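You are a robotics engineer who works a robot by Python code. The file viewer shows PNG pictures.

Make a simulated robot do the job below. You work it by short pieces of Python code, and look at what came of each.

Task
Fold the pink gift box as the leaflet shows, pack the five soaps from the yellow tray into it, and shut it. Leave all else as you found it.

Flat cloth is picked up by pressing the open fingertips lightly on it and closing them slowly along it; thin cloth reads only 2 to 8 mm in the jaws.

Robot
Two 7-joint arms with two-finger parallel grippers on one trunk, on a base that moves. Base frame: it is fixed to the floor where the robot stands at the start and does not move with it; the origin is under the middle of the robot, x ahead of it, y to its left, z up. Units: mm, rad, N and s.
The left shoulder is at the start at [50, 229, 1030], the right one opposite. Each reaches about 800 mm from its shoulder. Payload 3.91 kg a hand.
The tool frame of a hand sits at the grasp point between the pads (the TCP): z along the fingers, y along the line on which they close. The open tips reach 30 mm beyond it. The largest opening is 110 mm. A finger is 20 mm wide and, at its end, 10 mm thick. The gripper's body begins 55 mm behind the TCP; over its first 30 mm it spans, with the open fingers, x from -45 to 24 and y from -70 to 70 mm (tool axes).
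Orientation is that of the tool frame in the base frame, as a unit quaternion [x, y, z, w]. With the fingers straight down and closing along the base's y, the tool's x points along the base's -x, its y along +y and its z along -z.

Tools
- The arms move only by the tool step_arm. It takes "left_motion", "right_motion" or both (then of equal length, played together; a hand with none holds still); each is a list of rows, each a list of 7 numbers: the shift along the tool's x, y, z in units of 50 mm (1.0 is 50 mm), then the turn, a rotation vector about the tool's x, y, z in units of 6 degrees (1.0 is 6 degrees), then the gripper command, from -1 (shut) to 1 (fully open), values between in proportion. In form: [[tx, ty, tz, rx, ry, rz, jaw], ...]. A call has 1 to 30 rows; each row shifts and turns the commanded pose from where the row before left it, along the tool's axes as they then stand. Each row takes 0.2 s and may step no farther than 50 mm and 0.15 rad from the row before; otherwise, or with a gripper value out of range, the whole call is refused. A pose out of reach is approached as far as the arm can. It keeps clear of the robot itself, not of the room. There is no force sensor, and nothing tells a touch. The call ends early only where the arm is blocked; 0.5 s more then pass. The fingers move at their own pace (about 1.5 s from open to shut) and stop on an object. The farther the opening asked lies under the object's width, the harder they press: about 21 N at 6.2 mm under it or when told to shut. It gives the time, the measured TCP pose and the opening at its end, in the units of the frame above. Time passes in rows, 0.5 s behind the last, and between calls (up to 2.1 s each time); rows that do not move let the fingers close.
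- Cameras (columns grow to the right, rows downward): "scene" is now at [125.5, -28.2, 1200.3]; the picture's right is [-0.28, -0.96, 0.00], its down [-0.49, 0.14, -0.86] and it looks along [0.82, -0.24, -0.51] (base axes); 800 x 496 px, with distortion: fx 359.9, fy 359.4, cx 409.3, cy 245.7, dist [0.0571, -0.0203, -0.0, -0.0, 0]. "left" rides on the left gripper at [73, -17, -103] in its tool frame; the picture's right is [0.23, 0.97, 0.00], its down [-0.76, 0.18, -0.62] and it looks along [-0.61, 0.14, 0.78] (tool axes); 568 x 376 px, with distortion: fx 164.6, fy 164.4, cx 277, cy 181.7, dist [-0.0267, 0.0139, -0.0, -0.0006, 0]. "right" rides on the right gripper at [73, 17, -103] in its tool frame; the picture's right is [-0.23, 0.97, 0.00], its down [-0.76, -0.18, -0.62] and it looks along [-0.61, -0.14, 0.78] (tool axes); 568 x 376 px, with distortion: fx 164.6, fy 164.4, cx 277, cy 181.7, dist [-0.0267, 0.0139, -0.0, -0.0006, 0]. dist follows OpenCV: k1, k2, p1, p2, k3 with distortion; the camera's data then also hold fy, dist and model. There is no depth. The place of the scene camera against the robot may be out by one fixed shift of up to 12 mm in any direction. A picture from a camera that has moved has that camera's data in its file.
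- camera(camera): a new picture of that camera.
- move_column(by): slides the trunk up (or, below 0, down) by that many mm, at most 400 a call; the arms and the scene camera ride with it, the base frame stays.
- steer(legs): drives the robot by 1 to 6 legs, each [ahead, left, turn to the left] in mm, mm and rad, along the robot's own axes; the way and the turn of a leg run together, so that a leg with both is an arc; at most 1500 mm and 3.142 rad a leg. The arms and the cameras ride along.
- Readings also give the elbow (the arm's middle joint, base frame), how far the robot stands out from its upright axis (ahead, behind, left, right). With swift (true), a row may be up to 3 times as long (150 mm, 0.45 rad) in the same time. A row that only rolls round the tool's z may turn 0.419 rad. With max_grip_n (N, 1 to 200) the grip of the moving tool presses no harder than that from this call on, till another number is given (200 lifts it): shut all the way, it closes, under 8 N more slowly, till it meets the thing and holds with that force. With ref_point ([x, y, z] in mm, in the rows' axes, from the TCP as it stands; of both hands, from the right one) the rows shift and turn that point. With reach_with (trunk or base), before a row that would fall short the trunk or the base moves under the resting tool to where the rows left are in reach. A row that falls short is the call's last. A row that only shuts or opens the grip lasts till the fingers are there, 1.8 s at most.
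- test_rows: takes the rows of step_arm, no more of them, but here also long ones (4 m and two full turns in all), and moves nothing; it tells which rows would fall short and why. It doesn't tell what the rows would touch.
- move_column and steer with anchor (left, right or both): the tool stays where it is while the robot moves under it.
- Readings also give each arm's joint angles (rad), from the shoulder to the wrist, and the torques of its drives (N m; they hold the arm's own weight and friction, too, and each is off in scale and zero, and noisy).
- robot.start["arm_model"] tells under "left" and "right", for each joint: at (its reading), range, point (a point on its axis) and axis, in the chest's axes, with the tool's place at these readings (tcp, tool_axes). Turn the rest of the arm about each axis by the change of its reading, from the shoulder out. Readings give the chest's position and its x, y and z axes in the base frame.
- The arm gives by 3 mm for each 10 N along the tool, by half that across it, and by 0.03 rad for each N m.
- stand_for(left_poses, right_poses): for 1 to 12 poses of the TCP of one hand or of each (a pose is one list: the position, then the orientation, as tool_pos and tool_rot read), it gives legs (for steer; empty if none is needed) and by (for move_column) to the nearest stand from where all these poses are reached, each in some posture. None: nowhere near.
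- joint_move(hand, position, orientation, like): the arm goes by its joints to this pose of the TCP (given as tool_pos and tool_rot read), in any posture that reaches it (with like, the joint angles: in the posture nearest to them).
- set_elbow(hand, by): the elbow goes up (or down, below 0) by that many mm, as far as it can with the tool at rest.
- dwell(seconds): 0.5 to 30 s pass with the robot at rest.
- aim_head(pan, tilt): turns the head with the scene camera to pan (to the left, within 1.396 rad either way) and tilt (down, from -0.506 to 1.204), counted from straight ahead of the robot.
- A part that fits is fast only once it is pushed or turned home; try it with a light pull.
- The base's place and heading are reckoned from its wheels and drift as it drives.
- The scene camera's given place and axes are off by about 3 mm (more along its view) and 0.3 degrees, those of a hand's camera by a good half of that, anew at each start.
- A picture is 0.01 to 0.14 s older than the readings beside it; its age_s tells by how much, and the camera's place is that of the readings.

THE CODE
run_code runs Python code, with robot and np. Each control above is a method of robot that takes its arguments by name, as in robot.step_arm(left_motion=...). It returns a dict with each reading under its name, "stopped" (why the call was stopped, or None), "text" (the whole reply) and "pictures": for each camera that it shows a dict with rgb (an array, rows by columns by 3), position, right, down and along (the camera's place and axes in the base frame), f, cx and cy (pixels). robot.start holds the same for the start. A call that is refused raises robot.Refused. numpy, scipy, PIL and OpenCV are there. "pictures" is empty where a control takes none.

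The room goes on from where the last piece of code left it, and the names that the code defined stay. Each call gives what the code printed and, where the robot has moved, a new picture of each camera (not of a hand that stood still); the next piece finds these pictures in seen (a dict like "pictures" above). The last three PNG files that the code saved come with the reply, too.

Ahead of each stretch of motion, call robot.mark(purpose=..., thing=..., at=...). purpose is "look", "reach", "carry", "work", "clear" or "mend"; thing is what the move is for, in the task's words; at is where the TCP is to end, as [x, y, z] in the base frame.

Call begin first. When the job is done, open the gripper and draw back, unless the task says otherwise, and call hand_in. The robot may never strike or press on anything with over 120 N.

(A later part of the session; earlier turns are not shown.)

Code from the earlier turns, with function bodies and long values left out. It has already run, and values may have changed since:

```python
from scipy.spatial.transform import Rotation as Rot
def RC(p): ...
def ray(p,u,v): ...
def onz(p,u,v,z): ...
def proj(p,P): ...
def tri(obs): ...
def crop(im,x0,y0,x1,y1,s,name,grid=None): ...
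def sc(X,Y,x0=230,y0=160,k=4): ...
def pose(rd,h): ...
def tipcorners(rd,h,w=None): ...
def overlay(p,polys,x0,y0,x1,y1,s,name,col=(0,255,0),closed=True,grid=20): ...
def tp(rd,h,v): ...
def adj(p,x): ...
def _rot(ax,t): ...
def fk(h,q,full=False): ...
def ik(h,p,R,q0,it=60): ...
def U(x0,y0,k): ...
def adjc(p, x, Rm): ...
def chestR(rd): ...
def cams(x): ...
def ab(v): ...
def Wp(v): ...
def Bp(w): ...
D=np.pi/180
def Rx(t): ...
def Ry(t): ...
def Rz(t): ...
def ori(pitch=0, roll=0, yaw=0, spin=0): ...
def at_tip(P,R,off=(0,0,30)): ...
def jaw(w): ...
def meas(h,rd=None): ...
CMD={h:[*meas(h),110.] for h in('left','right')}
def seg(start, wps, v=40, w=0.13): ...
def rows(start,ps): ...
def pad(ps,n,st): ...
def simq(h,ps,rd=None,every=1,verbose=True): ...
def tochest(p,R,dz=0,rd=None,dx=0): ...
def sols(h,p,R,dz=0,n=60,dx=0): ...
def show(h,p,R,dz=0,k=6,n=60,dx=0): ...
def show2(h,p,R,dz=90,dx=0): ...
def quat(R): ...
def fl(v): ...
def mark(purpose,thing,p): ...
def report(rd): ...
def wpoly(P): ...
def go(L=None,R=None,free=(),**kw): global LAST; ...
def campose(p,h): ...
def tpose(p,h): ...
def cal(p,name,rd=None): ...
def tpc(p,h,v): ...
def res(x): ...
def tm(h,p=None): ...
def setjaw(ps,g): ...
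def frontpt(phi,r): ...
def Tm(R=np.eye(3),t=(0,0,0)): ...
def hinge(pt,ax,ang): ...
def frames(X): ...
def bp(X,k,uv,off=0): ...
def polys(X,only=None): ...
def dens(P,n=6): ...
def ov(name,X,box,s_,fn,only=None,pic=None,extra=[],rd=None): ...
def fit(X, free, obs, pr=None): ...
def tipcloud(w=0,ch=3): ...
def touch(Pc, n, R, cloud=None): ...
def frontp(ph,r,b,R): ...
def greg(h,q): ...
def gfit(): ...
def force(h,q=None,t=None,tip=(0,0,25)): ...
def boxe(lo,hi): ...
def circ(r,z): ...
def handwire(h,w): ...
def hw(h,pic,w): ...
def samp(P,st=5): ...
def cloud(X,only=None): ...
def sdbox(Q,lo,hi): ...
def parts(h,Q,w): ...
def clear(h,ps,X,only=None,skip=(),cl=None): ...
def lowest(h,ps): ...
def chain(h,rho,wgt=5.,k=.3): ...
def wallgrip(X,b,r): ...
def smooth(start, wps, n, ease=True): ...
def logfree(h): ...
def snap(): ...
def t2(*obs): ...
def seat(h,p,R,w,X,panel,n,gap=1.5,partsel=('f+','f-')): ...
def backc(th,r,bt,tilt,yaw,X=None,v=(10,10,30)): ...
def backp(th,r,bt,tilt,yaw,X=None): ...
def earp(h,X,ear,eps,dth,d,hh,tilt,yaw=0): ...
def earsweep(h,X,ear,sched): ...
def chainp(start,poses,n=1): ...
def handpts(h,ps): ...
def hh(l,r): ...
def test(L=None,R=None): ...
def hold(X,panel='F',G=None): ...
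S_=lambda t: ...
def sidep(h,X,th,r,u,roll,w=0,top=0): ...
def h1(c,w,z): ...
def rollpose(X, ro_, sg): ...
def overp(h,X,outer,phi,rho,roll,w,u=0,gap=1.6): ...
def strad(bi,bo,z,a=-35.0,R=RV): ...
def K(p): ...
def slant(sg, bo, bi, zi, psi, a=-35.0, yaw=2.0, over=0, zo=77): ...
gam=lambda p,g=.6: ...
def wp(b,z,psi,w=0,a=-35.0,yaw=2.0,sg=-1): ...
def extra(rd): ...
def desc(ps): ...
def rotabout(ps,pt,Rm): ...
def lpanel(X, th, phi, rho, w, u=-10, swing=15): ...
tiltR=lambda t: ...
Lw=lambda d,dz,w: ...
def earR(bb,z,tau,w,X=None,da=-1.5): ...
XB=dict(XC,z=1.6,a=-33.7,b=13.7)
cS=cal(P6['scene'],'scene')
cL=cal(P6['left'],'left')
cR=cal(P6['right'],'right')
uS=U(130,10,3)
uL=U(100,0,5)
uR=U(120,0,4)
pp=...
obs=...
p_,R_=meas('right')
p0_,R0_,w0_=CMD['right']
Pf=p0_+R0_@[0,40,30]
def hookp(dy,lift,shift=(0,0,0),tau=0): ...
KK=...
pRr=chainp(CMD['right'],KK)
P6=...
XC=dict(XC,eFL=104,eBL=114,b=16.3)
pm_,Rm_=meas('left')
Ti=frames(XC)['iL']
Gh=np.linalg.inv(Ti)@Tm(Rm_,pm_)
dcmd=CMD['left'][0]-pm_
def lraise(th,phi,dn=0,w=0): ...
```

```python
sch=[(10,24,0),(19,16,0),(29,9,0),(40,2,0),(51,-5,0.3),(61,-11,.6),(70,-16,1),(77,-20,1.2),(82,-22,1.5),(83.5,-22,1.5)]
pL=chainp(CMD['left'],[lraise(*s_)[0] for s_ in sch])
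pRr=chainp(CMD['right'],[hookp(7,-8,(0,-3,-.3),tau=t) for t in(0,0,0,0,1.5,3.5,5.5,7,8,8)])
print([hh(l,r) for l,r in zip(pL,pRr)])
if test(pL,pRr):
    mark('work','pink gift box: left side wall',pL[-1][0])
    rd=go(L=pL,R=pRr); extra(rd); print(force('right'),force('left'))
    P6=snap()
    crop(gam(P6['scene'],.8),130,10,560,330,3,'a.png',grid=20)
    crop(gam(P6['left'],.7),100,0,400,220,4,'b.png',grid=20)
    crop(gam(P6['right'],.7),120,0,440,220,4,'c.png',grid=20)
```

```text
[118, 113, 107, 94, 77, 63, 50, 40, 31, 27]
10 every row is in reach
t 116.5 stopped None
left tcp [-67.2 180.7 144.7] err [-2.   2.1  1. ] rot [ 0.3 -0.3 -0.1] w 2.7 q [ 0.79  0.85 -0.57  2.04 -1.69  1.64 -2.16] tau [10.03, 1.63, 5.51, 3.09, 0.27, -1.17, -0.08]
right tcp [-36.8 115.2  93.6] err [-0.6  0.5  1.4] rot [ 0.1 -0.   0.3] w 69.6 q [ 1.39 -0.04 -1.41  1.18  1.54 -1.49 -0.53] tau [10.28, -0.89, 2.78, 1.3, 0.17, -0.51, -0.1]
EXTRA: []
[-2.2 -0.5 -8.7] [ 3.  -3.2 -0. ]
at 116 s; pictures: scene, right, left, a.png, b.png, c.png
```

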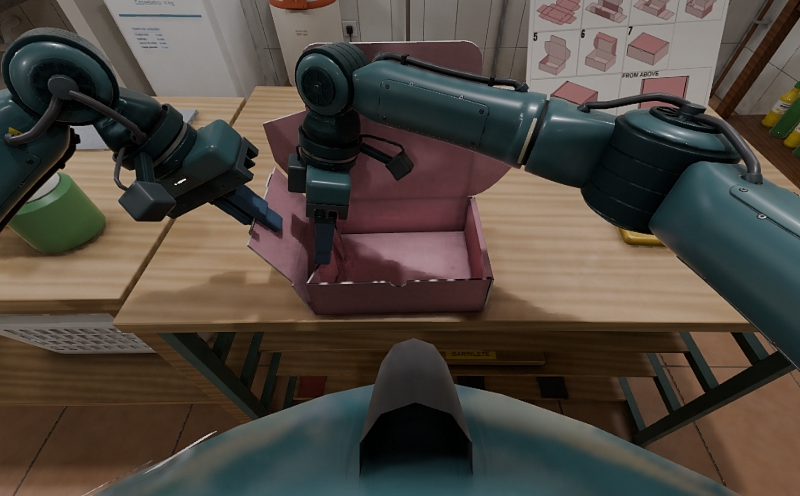

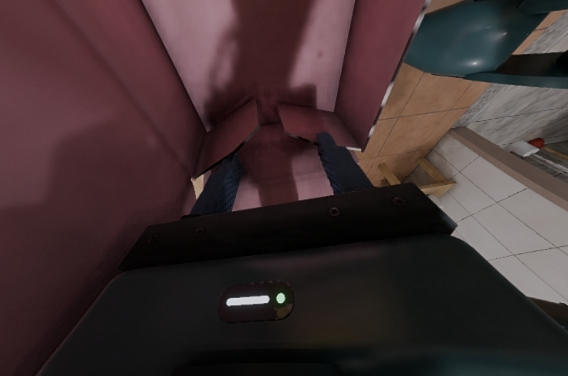

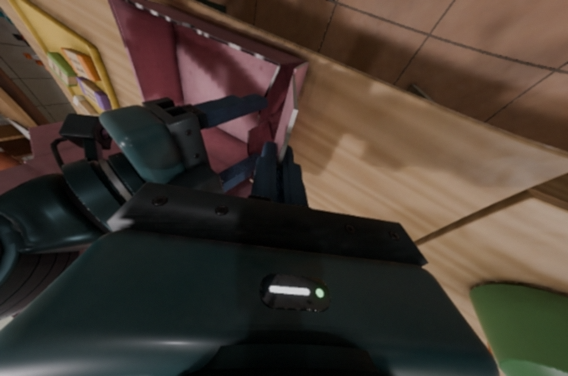

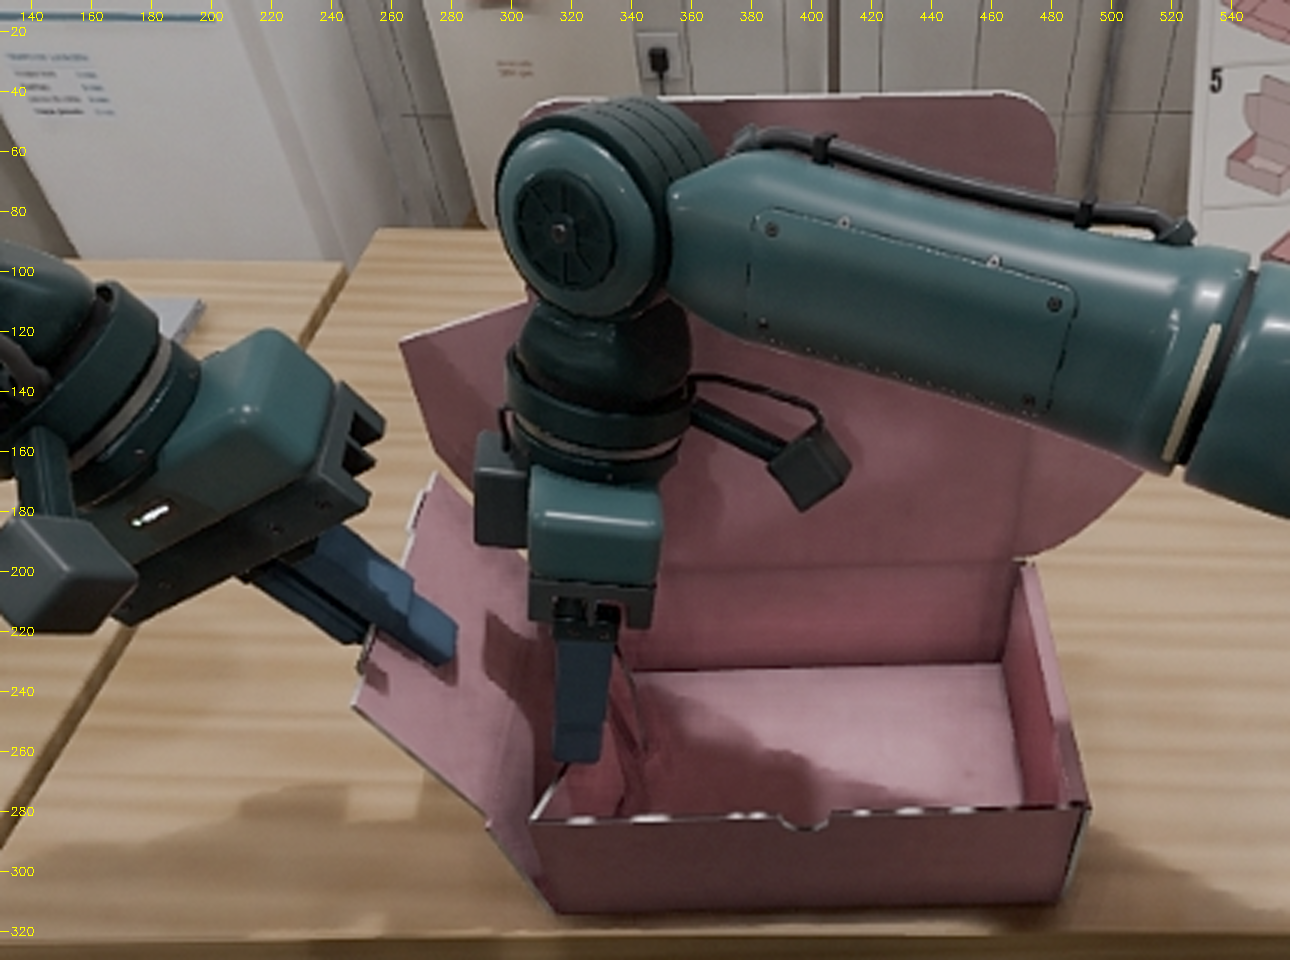

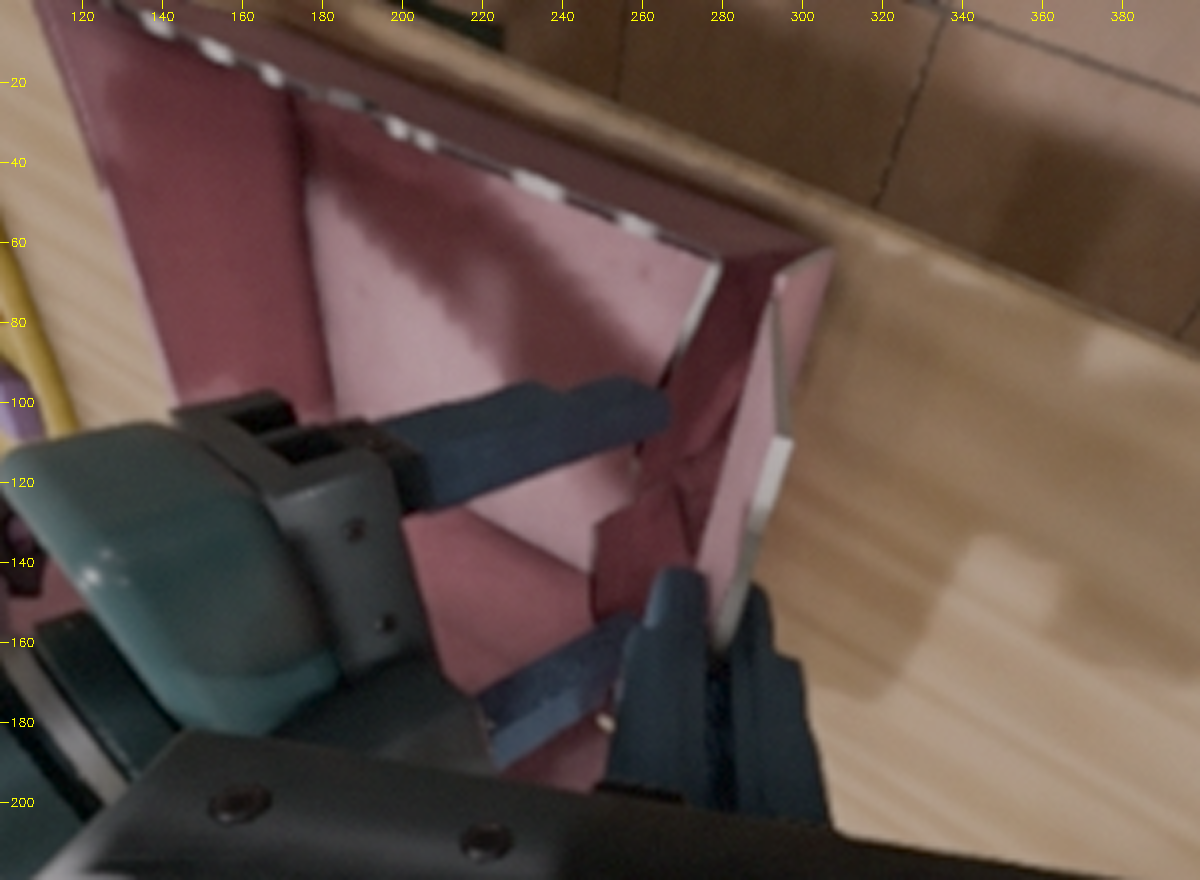

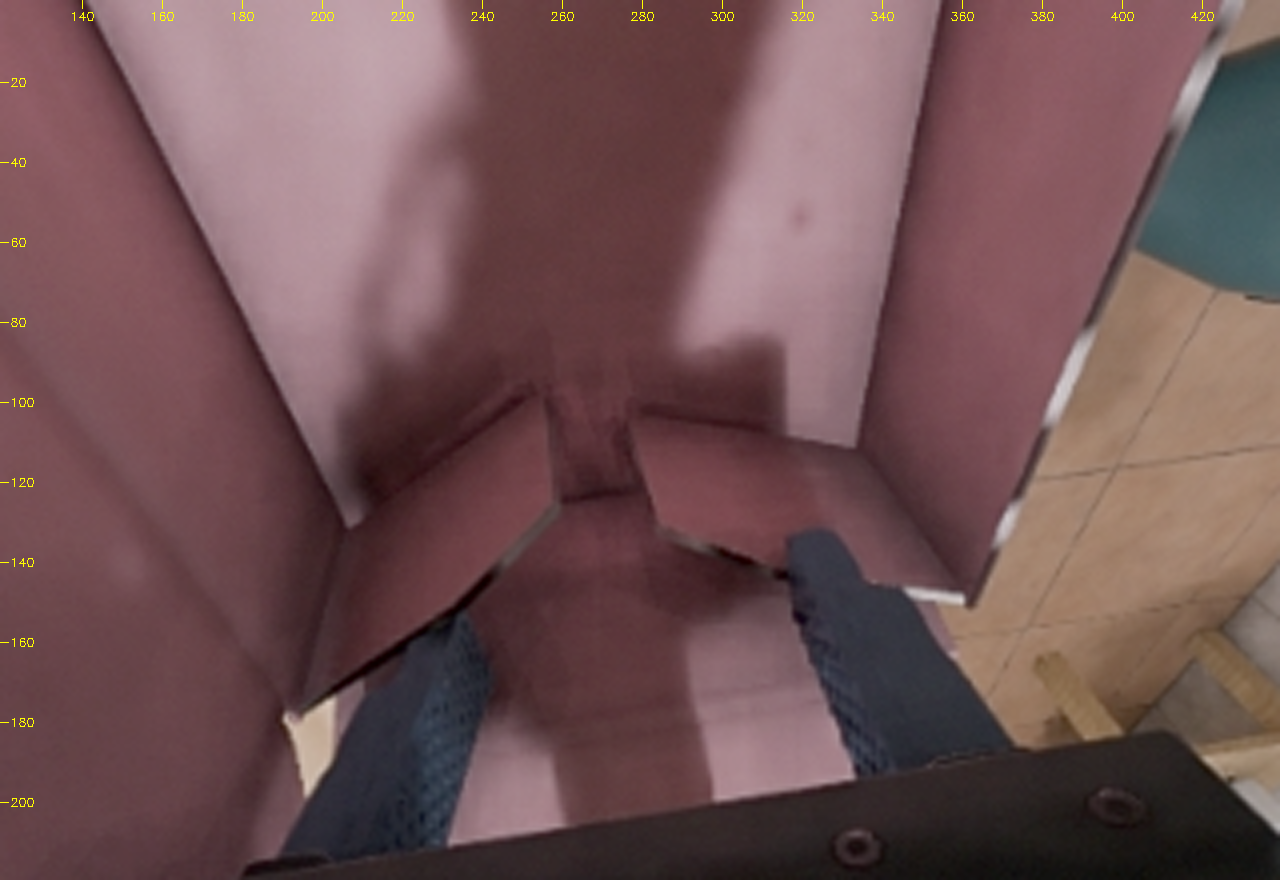

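```python
cS=cal(P6['scene'],'scene'); cL=cal(P6['left'],'left'); cR=cal(P6['right'],'right'); uS=U(130,10,3); uL=U(100,0,4); uR=U(120,0,4)
obs=[(cS,'F',(-149.5,115.5),uS(531,821)),(cS,'F',(-149.5,-115.5),uS(1085,806)),(cS,'lid',(150,-108),uS(1012,560)),(cS,'iL',(-71,269),uS(353,707)),(cS,'iL',(71,269),uS(435,473)),(cS,'oL',(-76.5,191.5),uS(487,824)),
(cL,'iL',(-71,269),uL(783,440)),(cL,'oL',(-76.5,191.5),uL(779,279)),(cL,'F',(-149.5,115.5),uL(718,260)),(cL,'base',(-77,117.5),uL(832,249)),
(cR,'eFL',(-131,188),uR(658,528)),(cR,'eBL',(131,188),uR(558,508)),(cR,'F',(-149.5,115.5),uR(972,602)),(cR,'base',(76,114.5),uR(347,528)),(cR,'base',(-76,114.5),uR(858,448)),(cR,'B',(147.5,115.5),uR(298,712))]
XD=fit(dict(XC,oL=82,sL=-11,iL=-11),['a','b','z','yaw','F','B','oL','iL','eFL','eBL'],obs)
print(clear('right',(*meas('right'),70),XD,only=['oL','sL','iL'])[:2])
pm_,Rm_=meas('left'); print('tip in panel frame',(np.linalg.inv(frames(XD)['iL'])@Tm(Rm_,pm_)@[0,0,30,1])[:3].round(1))
```

```text
{'a': np.float64(-36.9), 'b': np.float64(14.9), 'z': np.float64(1.3), 'yaw': np.float64(2.1), 'F': np.float64(91.2), 'B': np.float64(88.5), 'oL': np.float64(79.6), 'iL': np.float64(-4.7), 'eFL': np.float64(105.6), 'eBL': np.float64(114.5)} res [-2.   1.2 -1.7  0.6 -0.5  0.6 -1.8 -0.2 -1.6 -1.  -0.2  0.6 -1.1 -0.2 -1.   0.3 -0.4 -0.3 -0.4 -0.5 -1.2 -0.3  0.2 -0.1 -0.  -0.3 -0.2 -0.5 -0.2 -1.8 -0.5
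 -0.1]
[(6.1, 'f-', 'oL'), (10.6, 'f-', 'sL')]
tip in panel frame [-20.9 240.8  -1.3]
at 116 s; pictures: none, as the robot has not moved
```

```python
Gh=np.linalg.inv(frames(XD)['iL'])@Tm(Rm_,pm_)
def lraise(th,phi,dn=0,w=0):
    Xe=dict(XD,oL=th,sL=phi*.5-3*(phi<0),iL=phi*.5+3*(phi<0)); T=frames(Xe)['iL']@Gh
    return (T[:3,3]+[1,-2,-1-dn],T[:3,:3],w),Xe
print(lraise(79.6,-15.7)[0][0].round(1),CMD['left'][0].round(1))
sch=[(82,-17,2.5),(83.5,-17,5),(85.5,-17,5.5),(87.5,-14,5.5),(88.5,-9,5.5),(89,-4,5.5),(89,0,5.5)]
pL=chainp(CMD['left'],[lraise(*s_)[0] for s_ in sch])
def floorR(bb,z,tau=0,w=70,X=None): return earR(bb,z,tau,w,X=X or XD,da=-4)
KK=[hookp(7,-5,(0,-3,-.3),tau=8),hookp(6,2,(0,-3,0),tau=9),hookp(5,3,(0,-12,9),tau=10),floorR(62,82,14),floorR(20,80,10),floorR(-20,66,5),floorR(-45,42,2),floorR(-52,20,0)]
pRr=chainp(CMD['right'],KK)
print(len(pL),len(pRr),[hh(l,r) for l,r in zip(pad(pL,len(pRr),0),pRr)])
Xq=dict(XD,oL=86,eFL=90,eBL=90)
for ps in pRr: print(desc(ps)[0],clear('right',ps,Xq,only=['lid','fL','B','F','oL','iL','sL','oR','sR'])[:2])
test(pL,pRr)
```

```text
[-66.2 178.6 143.7] [-65.3 178.6 143.7]
7 8 [20, 15, 15, 27, 44, 59, 64, 63]
[-40.1, 121.4, 64.7] [(0.6, 'f-', 'oL'), (3.2, 'f-', 'sL')]
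[-39.9, 120.7, 68.5] [(2.3, 'f-', 'oL'), (2.9, 'f-', 'sL')]
[-39.8, 111.0, 78.0] [(14.3, 'f-', 'iL'), (14.3, 'f-', 'sL')]
[-43.2, 76.8, 82.0] [(27.5, 'body', 'lid'), (27.6, 'f+', 'F')]
[-41.6, 34.8, 80.0] [(27.4, 'f+', 'F'), (27.5, 'body', 'lid')]
[-40.1, -5.2, 66.0] [(25.8, 'f+', 'F'), (27.4, 'body', 'lid')]
[-39.2, -30.2, 42.0] [(21.9, 'f+', 'F'), (27.1, 'body', 'lid')]
[-38.9, -37.2, 20.0] [(21.9, 'f+', 'F'), (26.8, 'body', 'lid')]
8 every row is in reach
at 116 s; pictures: scene
```

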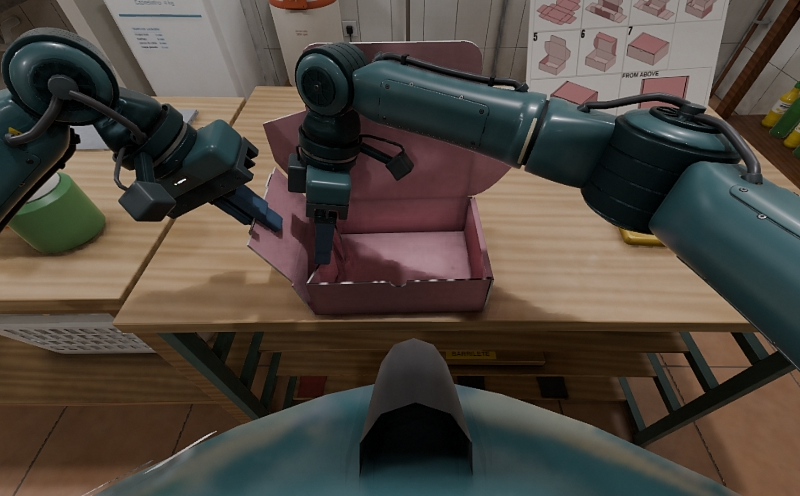

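```python
sch=[(82,-19,2.5),(83.5,-20,5),(85.5,-20,5.5),(87.5,-15,5.5),(88.5,-9,5.5),(89,-4,5.5),(89,0,5.5)]
pL=chainp(CMD['left'],[lraise(*s_)[0] for s_ in sch])
KK=[hookp(7,-5,(0,-3,-.3),tau=8),hookp(6,2,(0,-3,0),tau=9),hookp(5,3,(0,-14,12),tau=10),floorR(62,86,13),floorR(20,82,10),floorR(-20,66,5),floorR(-45,42,2),floorR(-52,20,0)]
pRr=chainp(CMD['right'],KK)
mark('reach','pink gift box: hold the floor down',KK[-1][0])
rd=go(L=pL,R=pRr); extra(rd); print(force('right'),force('left'))
P6=snap()
crop(gam(P6['scene'],.8),130,10,560,330,3,'a.png',grid=20)
crop(gam(P6['left'],.7),100,0,400,220,4,'b.png',grid=20)
crop(gam(P6['right'],.7),120,0,440,220,4,'c.png',grid=20)
```

```text
t 119.3 stopped None
left tcp [-64.6 134.7 146.6] err [-0.1  1.  -1.4] rot [-0.1 -0.  -0.1] w 2.6 q [ 1.2   0.65 -1.05  1.99 -1.83  1.88 -1.9 ] tau [10.79, 0.32, 5.58, 2.96, 0.04, 0.09, -0.1]
right tcp [-39.2 -35.   47.8] err [-0.2  2.1 -2.2] rot [ 0.1 -0.1  0.1] w 70.0 q [ 1.38  0.34 -1.56  1.61  1.39 -1.52 -0.33] tau [14.33, -0.31, 6.82, 0.77, 0.08, -0.23, -0.13]
EXTRA: []
[-0.4 -0.7  2.1] [-0.   0.6 -0.3]
at 119 s; pictures: scene, right, left, a.png, b.png, c.png
```

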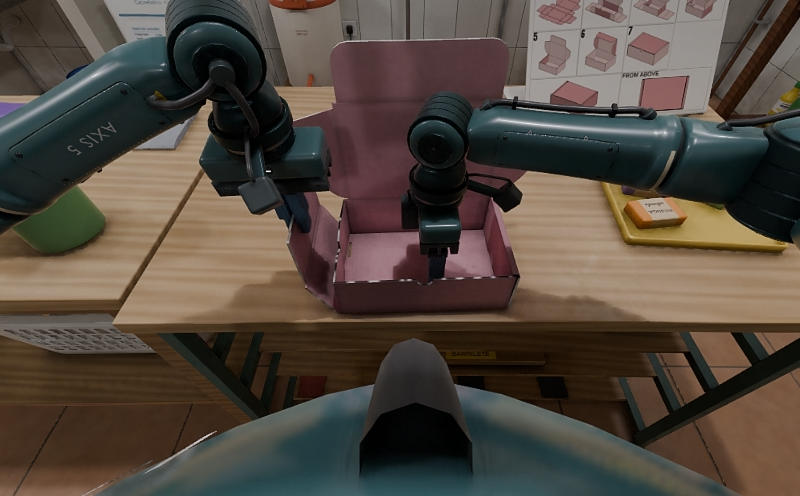

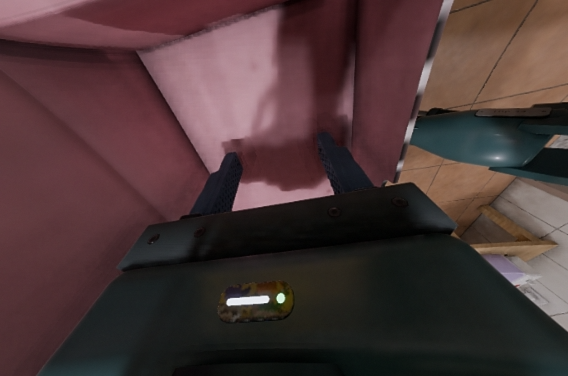

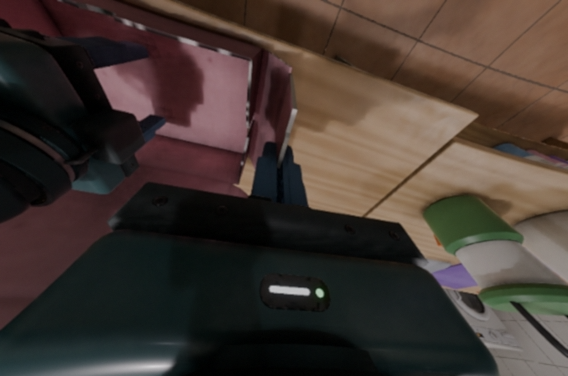

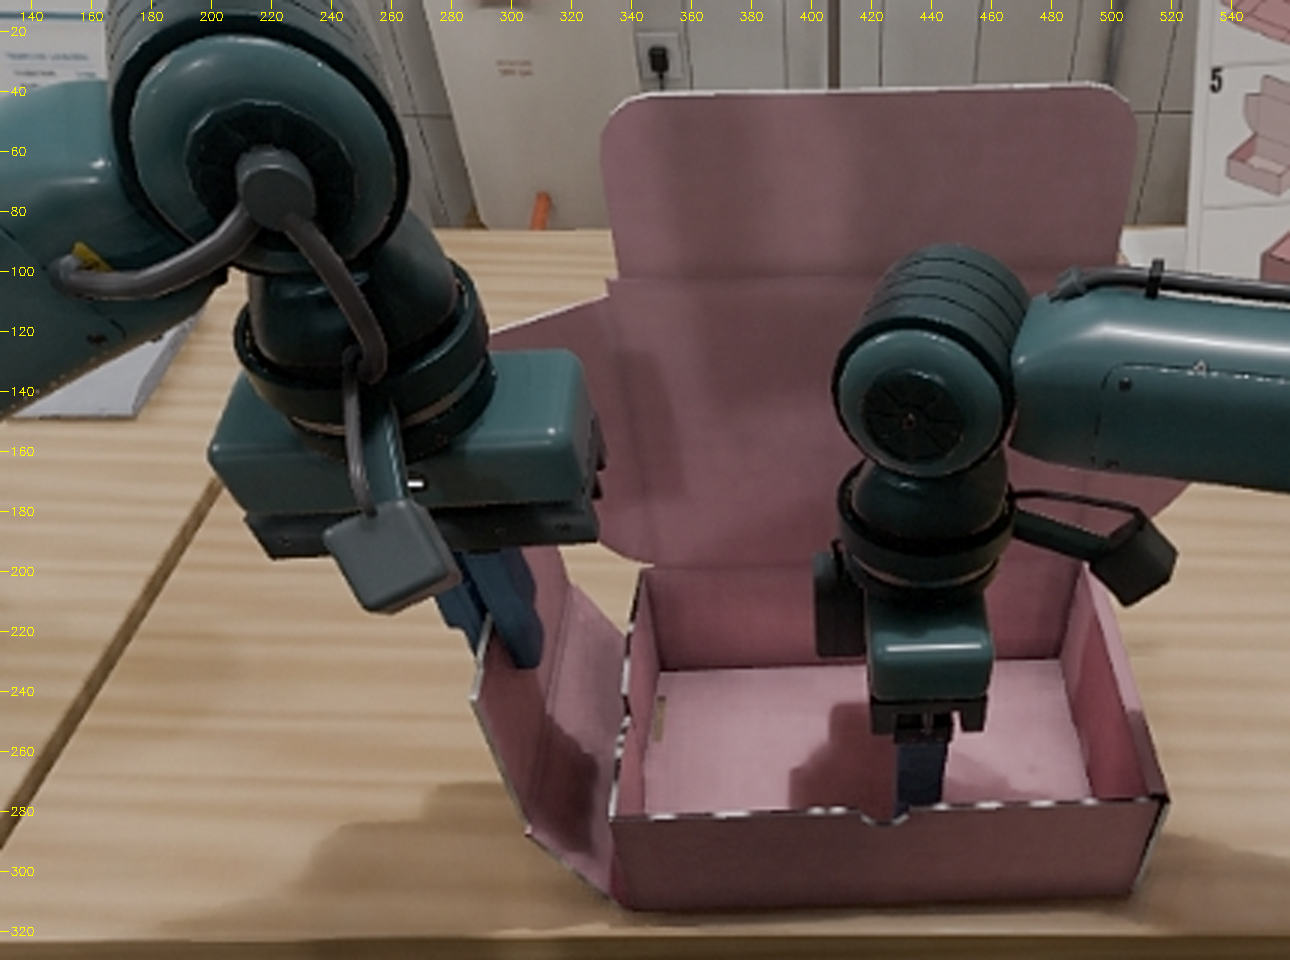

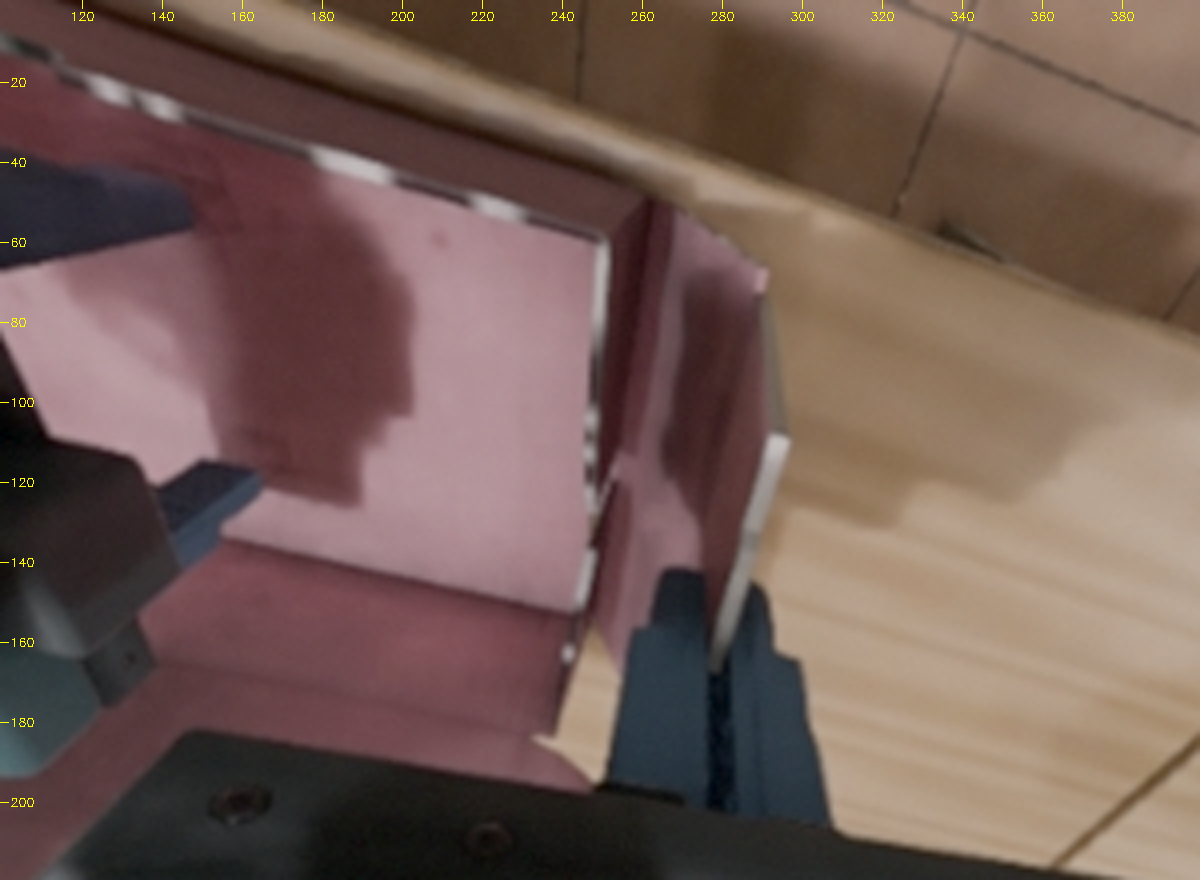

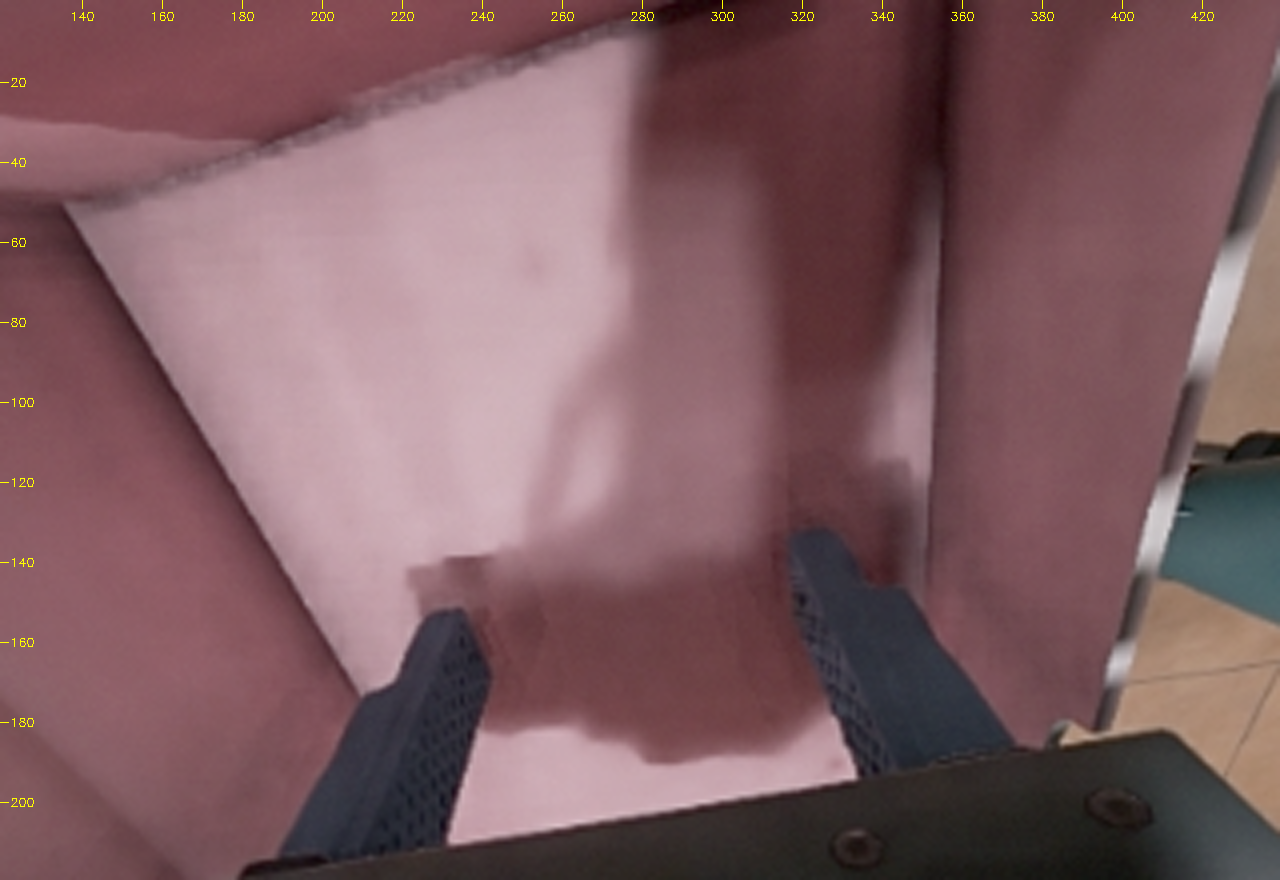

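```python
cS=cal(P6['scene'],'scene'); cL=cal(P6['left'],'left'); cR=cal(P6['right'],'right'); uS=U(130,10,3); uL=U(100,0,4); uR=U(120,0,4)
obs=[(cS,'F',(-149.5,115.5),uS(611,819)),(cS,'F',(-149.5,-115.5),uS(1163,800)),(cS,'lid',(150,108),uS(650,564)),(cS,'lid',(298,108),uS(609,280)),(cS,'iL',(-71,269),uS(474,700)),(cS,'oL',(-76.5,191.5),uS(527,835)),(cS,'base',(76,114.5),uS(660,670)),(cS,'base',(76,-110),uS(1060,659)),
(cL,'iL',(-71,269),uL(778,438)),(cL,'oL',(-76.5,191.5),uL(764,270)),(cL,'F',(-149.5,115.5),uL(602,238)),(cL,'base',(-77,117.5),uL(662,199)),(cL,'B',(149.5,115.5),uL(553,735)),
(cR,'base',(76,-110),uR(65,205))]
XE=fit(dict(XD,b=-20,oL=62,sL=14,iL=14,eFL=88,eBL=88),['a','b','z','yaw','roll','F','B','lid','oL','iL'],obs)
pm_,Rm_=meas('left'); print('tip in panel frame',(np.linalg.inv(frames(XE)['iL'])@Tm(Rm_,pm_)@[0,0,30,1])[:3].round(1))
print(bp(XE,'base',(0,117.5)).round(1),bp(XE,'oL',(0,191.5)).round(1))
ov('scene',XE,(130,10,560,330),3,'a.png',pic=P6['scene'])
```

```text
{'a': np.float64(-33.6), 'b': np.float64(-17.8), 'z': np.float64(0.4), 'yaw': np.float64(2.7), 'roll': np.float64(0.4), 'F': np.float64(91.5), 'B': np.float64(86.9), 'lid': np.float64(-0.7), 'oL': np.float64(63.3), 'iL': np.float64(10.2)} res [-0.9  0.4 -1.5  0.5  0.6  1.2 -0.6 -0.2 -1.4  0.4 -0.7 -0.5 -1.3  0.8 -1.7  0.5 -0.8 -0.  -0.5  1.2 -0.9  0.2 -2.2 -1.4  0.2  1.1 -0.1 -0.8]
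tip in panel frame [-20.3 240.9   0.2]
[-39.3  99.6   1.2] [-40.8 132.3  67.6]
at 119 s; pictures: a.png
```

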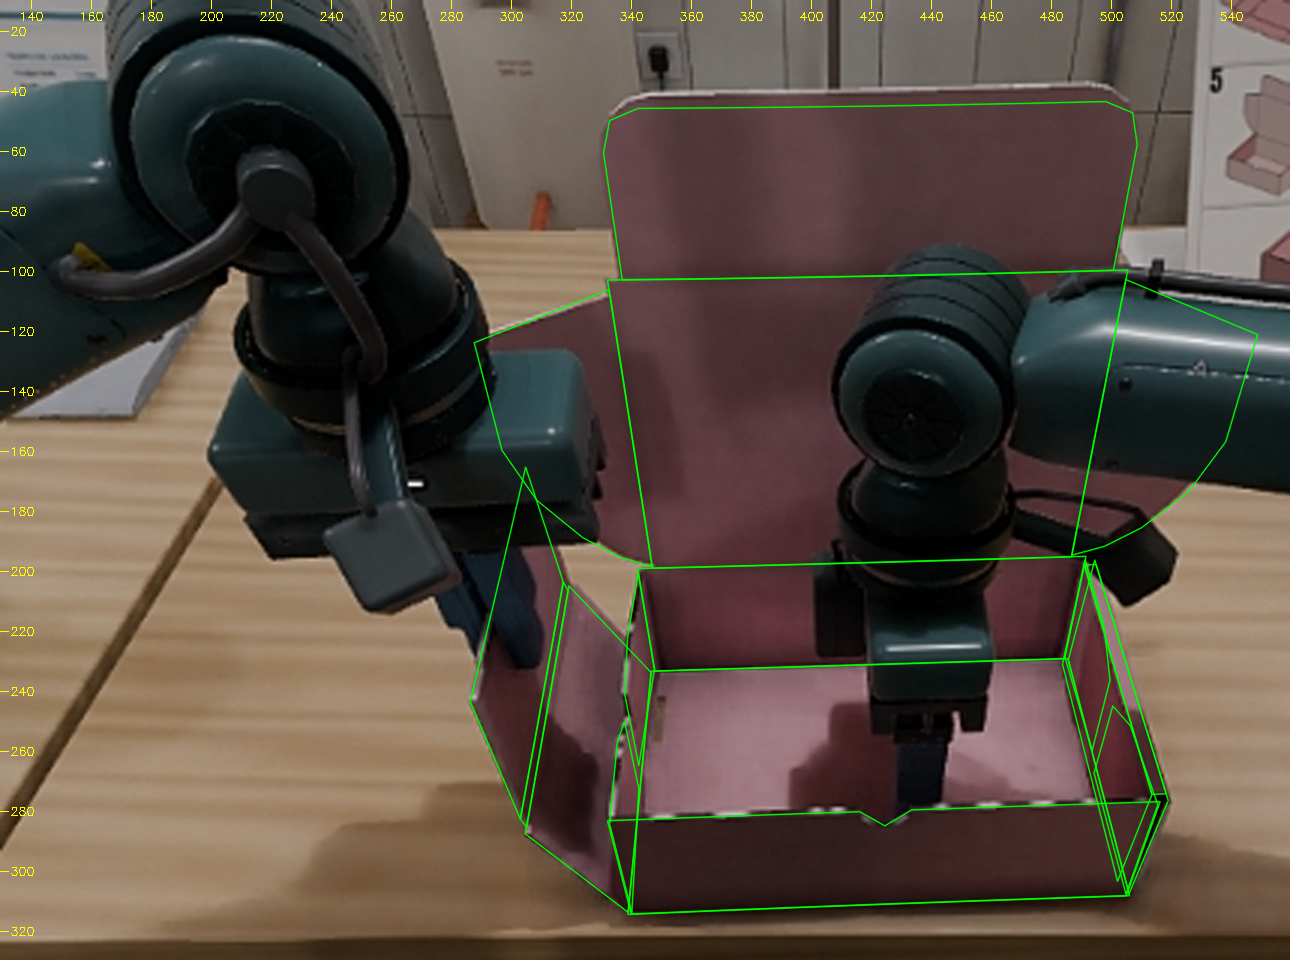

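```python
XE=dict(XE,a=-34.3,b=-18.0,z=1.6,roll=0,yaw=2.6,F=90,eFL=89,eBL=89)
def lpush(th,phi,roll,w,rho,u,fin='f+',swing=0,gap=1.2,X=None):
    X=X or XE
    Xe=dict(X,oL=th,sL=phi*.57,iL=phi*.43); T=frames(Xe)['iL']; R=ori(roll=roll,yaw=X['yaw'])@Ry(swing)
    off=(0,w/2 if fin=='f+' else -w/2,30)
    p=at_tip((T@[u,197.5+rho,-1.4,1])[:3],R,off)
    rel=th+phi-90-roll
    if rel>60: p=seat('left',p,R,w,Xe,'iL',T[:3,2],gap=gap,partsel=(fin,))
    return (p+np.array([0,-1.,0]),R,w),Xe
sch=[(66,22,-4,12,38,-16,'f+',-5),(72,20,-8,26,30,-10,'f+',-3),(79,22,-15,40,24,-5,'f+',-1),(85,27,-23,52,23,-3),(89,35,-31,62,23,-2),(91,46,-38,66,23,-2),(91,58,-42,66,23,-2)]
LP=[lpush(*s_) for s_ in sch]
PINR=floorR(-58,-2.5,0,X=XE)
print(desc(CMD['left']))
for ps,Xe in LP: print(desc(ps),clear('left',ps,Xe,skip=[('f+','iL')])[:3],hh(ps,PINR))
pRr=chainp(CMD['right'],[floorR(-48,11,0,X=XE),floorR(-58,4,0,X=XE),PINR])
pL=[tuple(CMD['left'])]*3+chainp(CMD['left'],[p for p,_ in LP])
print(clear('right',PINR,XE,skip=[('f+','base'),('f-','base')])[:3])
test(pL,pRr); _=simq('left',pL,every=3)
```

```text
([-61.2, 133.0, 118.1], 'roll', np.float64(-1.4), 'w', 0.0)
([-56.9, 125.7, 113.4], 'roll', np.float64(-3.8), 'w', 12) [(10.4, 'f-', 'iL'), (37.1, 'f+', 'sL'), (39.3, 'f-', 'sL')] 97
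([-50.1, 108.9, 109.8], 'roll', np.float64(-7.9), 'w', 26) [(18.4, 'f-', 'iL'), (29.1, 'f+', 'sL'), (35.1, 'f+', 'oL')] 87
([-44.2, 89.6, 109.2], 'roll', np.float64(-14.9), 'w', 40) [(18.9, 'f-', 'iL'), (21.8, 'f+', 'sL'), (27.6, 'f+', 'oL')] 78
([-41.5, 72.4, 113.2], 'roll', np.float64(-23.0), 'w', 52) [(17.6, 'f-', 'iL'), (18.0, 'f+', 'sL'), (23.8, 'f+', 'oL')] 70
([-39.8, 58.2, 116.3], 'roll', np.float64(-31.0), 'w', 62) [(14.9, 'f+', 'sL'), (18.9, 'f-', 'iL'), (20.9, 'f+', 'oL')] 55
([-39.5, 52.1, 117.6], 'roll', np.float64(-38.0), 'w', 66) [(13.8, 'f+', 'sL'), (18.4, 'f-', 'iL'), (19.7, 'f+', 'oL')] 52
([-39.5, 50.9, 116.9], 'roll', np.float64(-42.0), 'w', 66) [(13.9, 'f+', 'sL'), (19.7, 'f+', 'oL'), (22.7, 'f-', 'iL')] 53
[(18.7, 'body', 'F'), (23.5, 'f+', 'F'), (29.0, 'body', 'lid')]
10 every row is in reach
0 [ 1.21  0.64 -1.05  1.99 -1.83  1.89 -1.89] 0.0 elbow [296. 400. -83.] wrist [405. 142.  26.]
3 [ 1.19  0.63 -1.04  1.95 -1.82  1.86 -1.91] 0.001 elbow [296. 398. -87.] wrist [414. 144.  21.]
6 [ 1.08  0.6  -0.92  1.84 -1.71  1.64 -2.01] 0.0 elbow [ 290.  390. -114.] wrist [446. 162.   5.]
9 [ 0.9   0.65 -0.78  1.86 -1.6   1.39 -2.15] 0.0 elbow [ 258.  406. -147.] wrist [445. 202. -31.]
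at 119 s; pictures: scene
```

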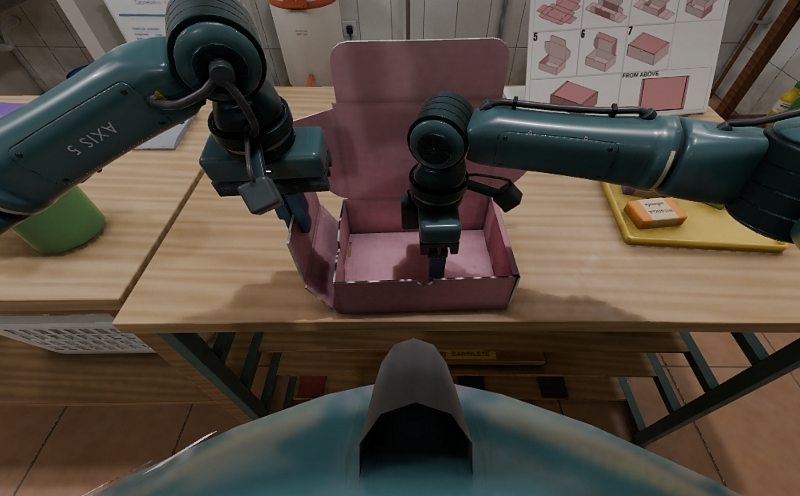

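```python
p_,R_,_w=CMD['left']
pL=[tuple(CMD['left'])]*3+[(p_+R_@[0,-3.5,0],R_,10)]+[p for p,_ in [lpush(66,22,-4,18,38,-16,'f+',-5)]+LP[1:]]
pL=chainp(CMD['left'],pL)
mark('work','pink gift box: left side wall and inner wall',pL[-1][0])
rd=go(L=pL,R=pRr); extra(rd); print(force('right'),force('left'))
P6=snap()
crop(gam(P6['scene'],.8),200,60,560,330,3,'a.png',grid=20)
crop(gam(P6['left'],.7),100,0,400,220,4,'b.png',grid=20)
```

```text
t 121.9 stopped None
left tcp [-40.3  74.1 142.7] err [0.1 3.2 3.5] rot [0.1 0.  0.3] w 66.1 q [ 0.99  0.72 -0.91  1.86 -1.53  1.29 -2.15] tau [10.28, -0.52, 5.46, 4.69, 0.75, -1.14, -0.16]
right tcp [-34.9 -75.1  32.7] err [0.8 1.  5.2] rot [ 0.1 -0.1  0.2] w 70.1 q [ 1.37  0.45 -1.59  1.65  1.38 -1.48 -0.4 ] tau [9.09, 0.21, 2.97, 0.08, -0.16, -0.01, -0.18]
EXTRA: []
[  0.8   0.1 -11.4] [ 0.9 -5.3 -1.3]
at 122 s; pictures: scene, right, left, a.png, b.png
```

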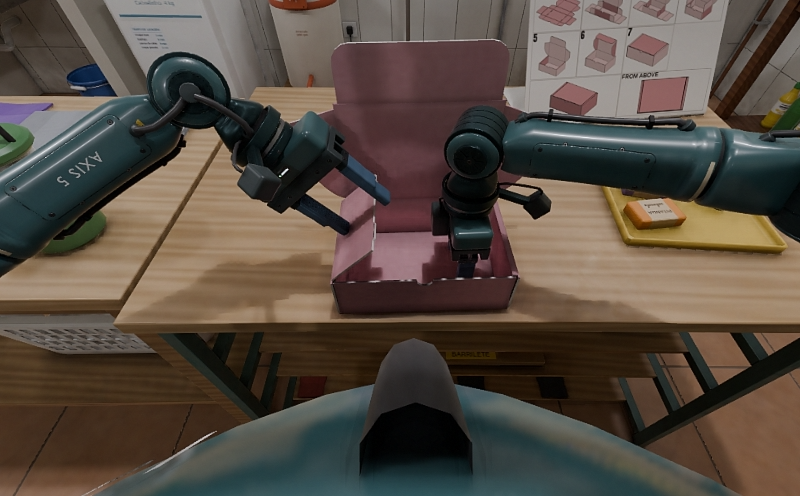

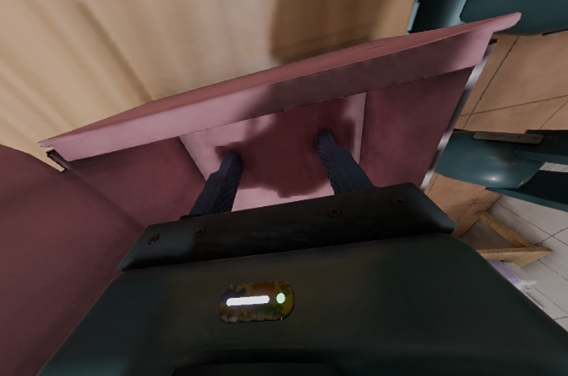

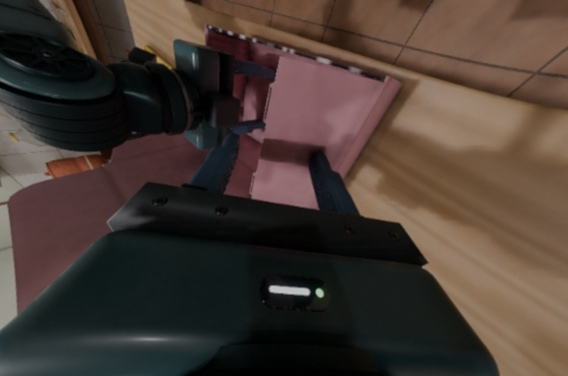

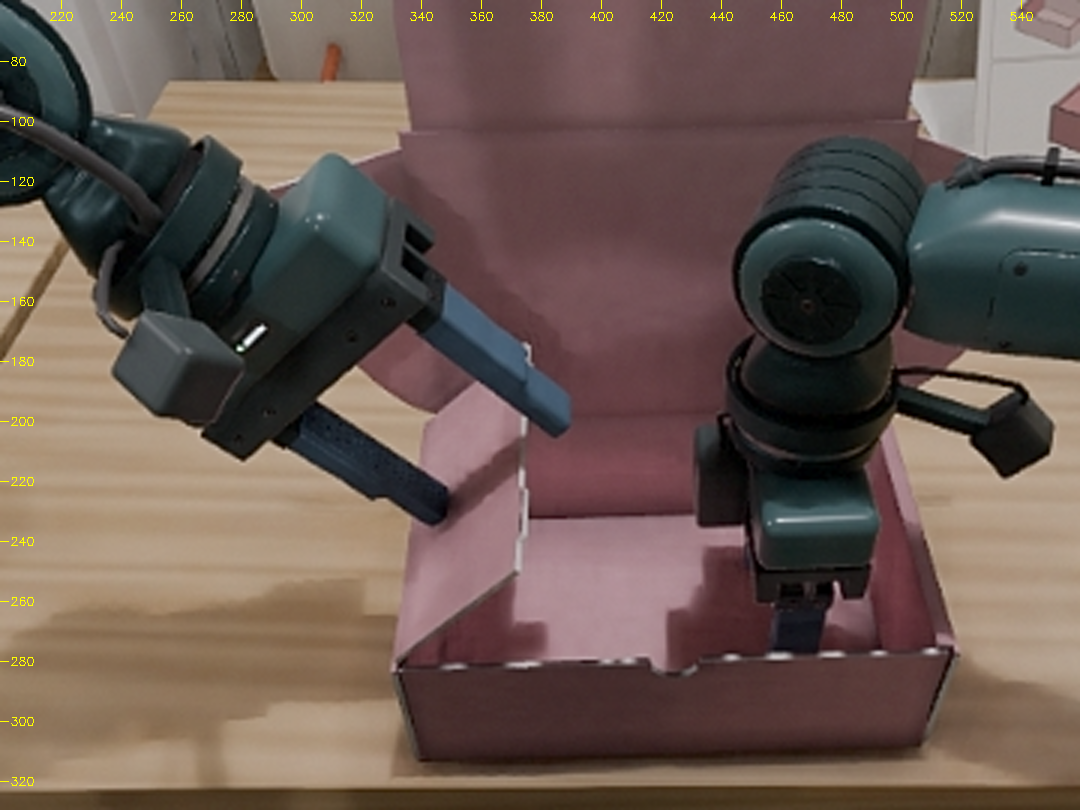

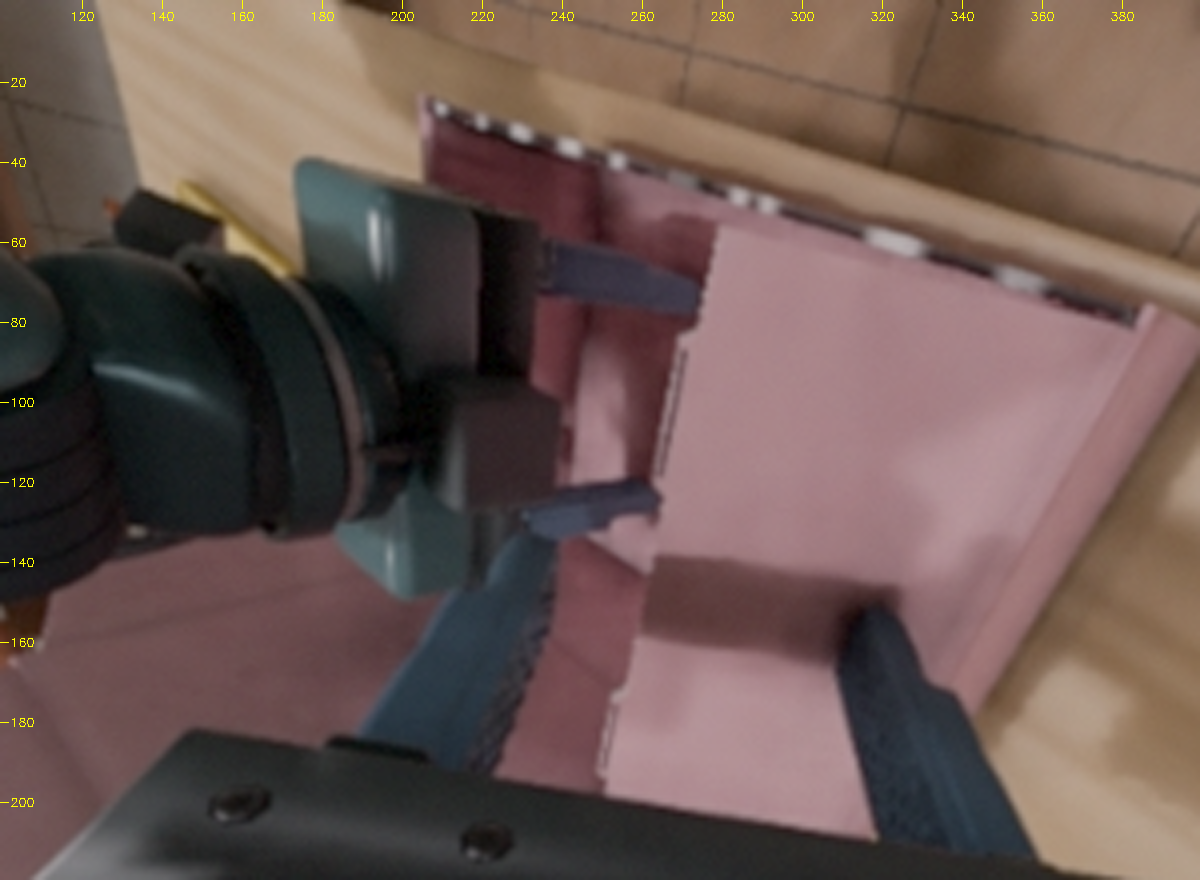

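```python
cS=cal(P6['scene'],'scene'); cL=cal(P6['left'],'left'); uS=U(200,60,3); uL=U(100,0,4)
print('end front',t2((cS,*uS(517,571)),(cL,*uL(718,227))),'hinge front',t2((cS,*uS(398,663)),(cL,*uL(1132,325))))
obs=[(cS,'F',(-149.5,-115.5),uS(950,651)),(cS,'iL',(-71,269),uS(517,571)),(cS,'iL',(-73,197.5),uS(400,660)),(cS,'base',(-77,117),uS(419,757)),(cS,'lid',(298,108),uS(400,133)),(cS,'lid',(298,-108),uS(920,121)),
(cL,'iL',(-71,269),uL(718,227)),(cL,'iL',(-73,197.5),uL(1132,325)),(cL,'F',(-149.5,-115.5),uL(428,100))]
XF=fit(dict(XE,oL=90,sL=33,iL=24),['a','b','yaw','F','oL','iL','B'],obs)
pm_,Rm_=meas('left'); Ti=np.linalg.inv(frames(XF)['iL'])
for y in (43,33,-33,-43): print(y,(Ti@np.r_[pm_+Rm_@[0,y,30],1])[:3].round(1))
ov('left',XF,(100,0,440,220),4,'b.png',pic=P6['left'])
```

```text
end front (array([-106.6,   40.9,  128.6]), [array([ 0.1, -0.1]), array([ 0.3, -0.2])]) hinge front (array([-112.6,   93.7,   76.8]), [array([ 0.3, -0.2]), array([ 0.7, -0.2])])
{'a': np.float64(-33.3), 'b': np.float64(-18.9), 'yaw': np.float64(2.7), 'F': np.float64(90.5), 'oL': np.float64(88.5), 'iL': np.float64(16.3), 'B': np.float64(87.4)} res [ 0.4  0.4 -0.2  0.2 -0.9 -1.7  1.1  1.8 -0.5  0.2 -0.4 -0.1  0.7 -1.3 -1.2  1.1  0.7  0.3]
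43 [ -2.7 213.   -0.6]
33 [ -2.7 223.   -0.6]
-33 [ -2.5 289.   -0.2]
-43 [ -2.5 299.   -0.1]
at 122 s; pictures: b.png
```

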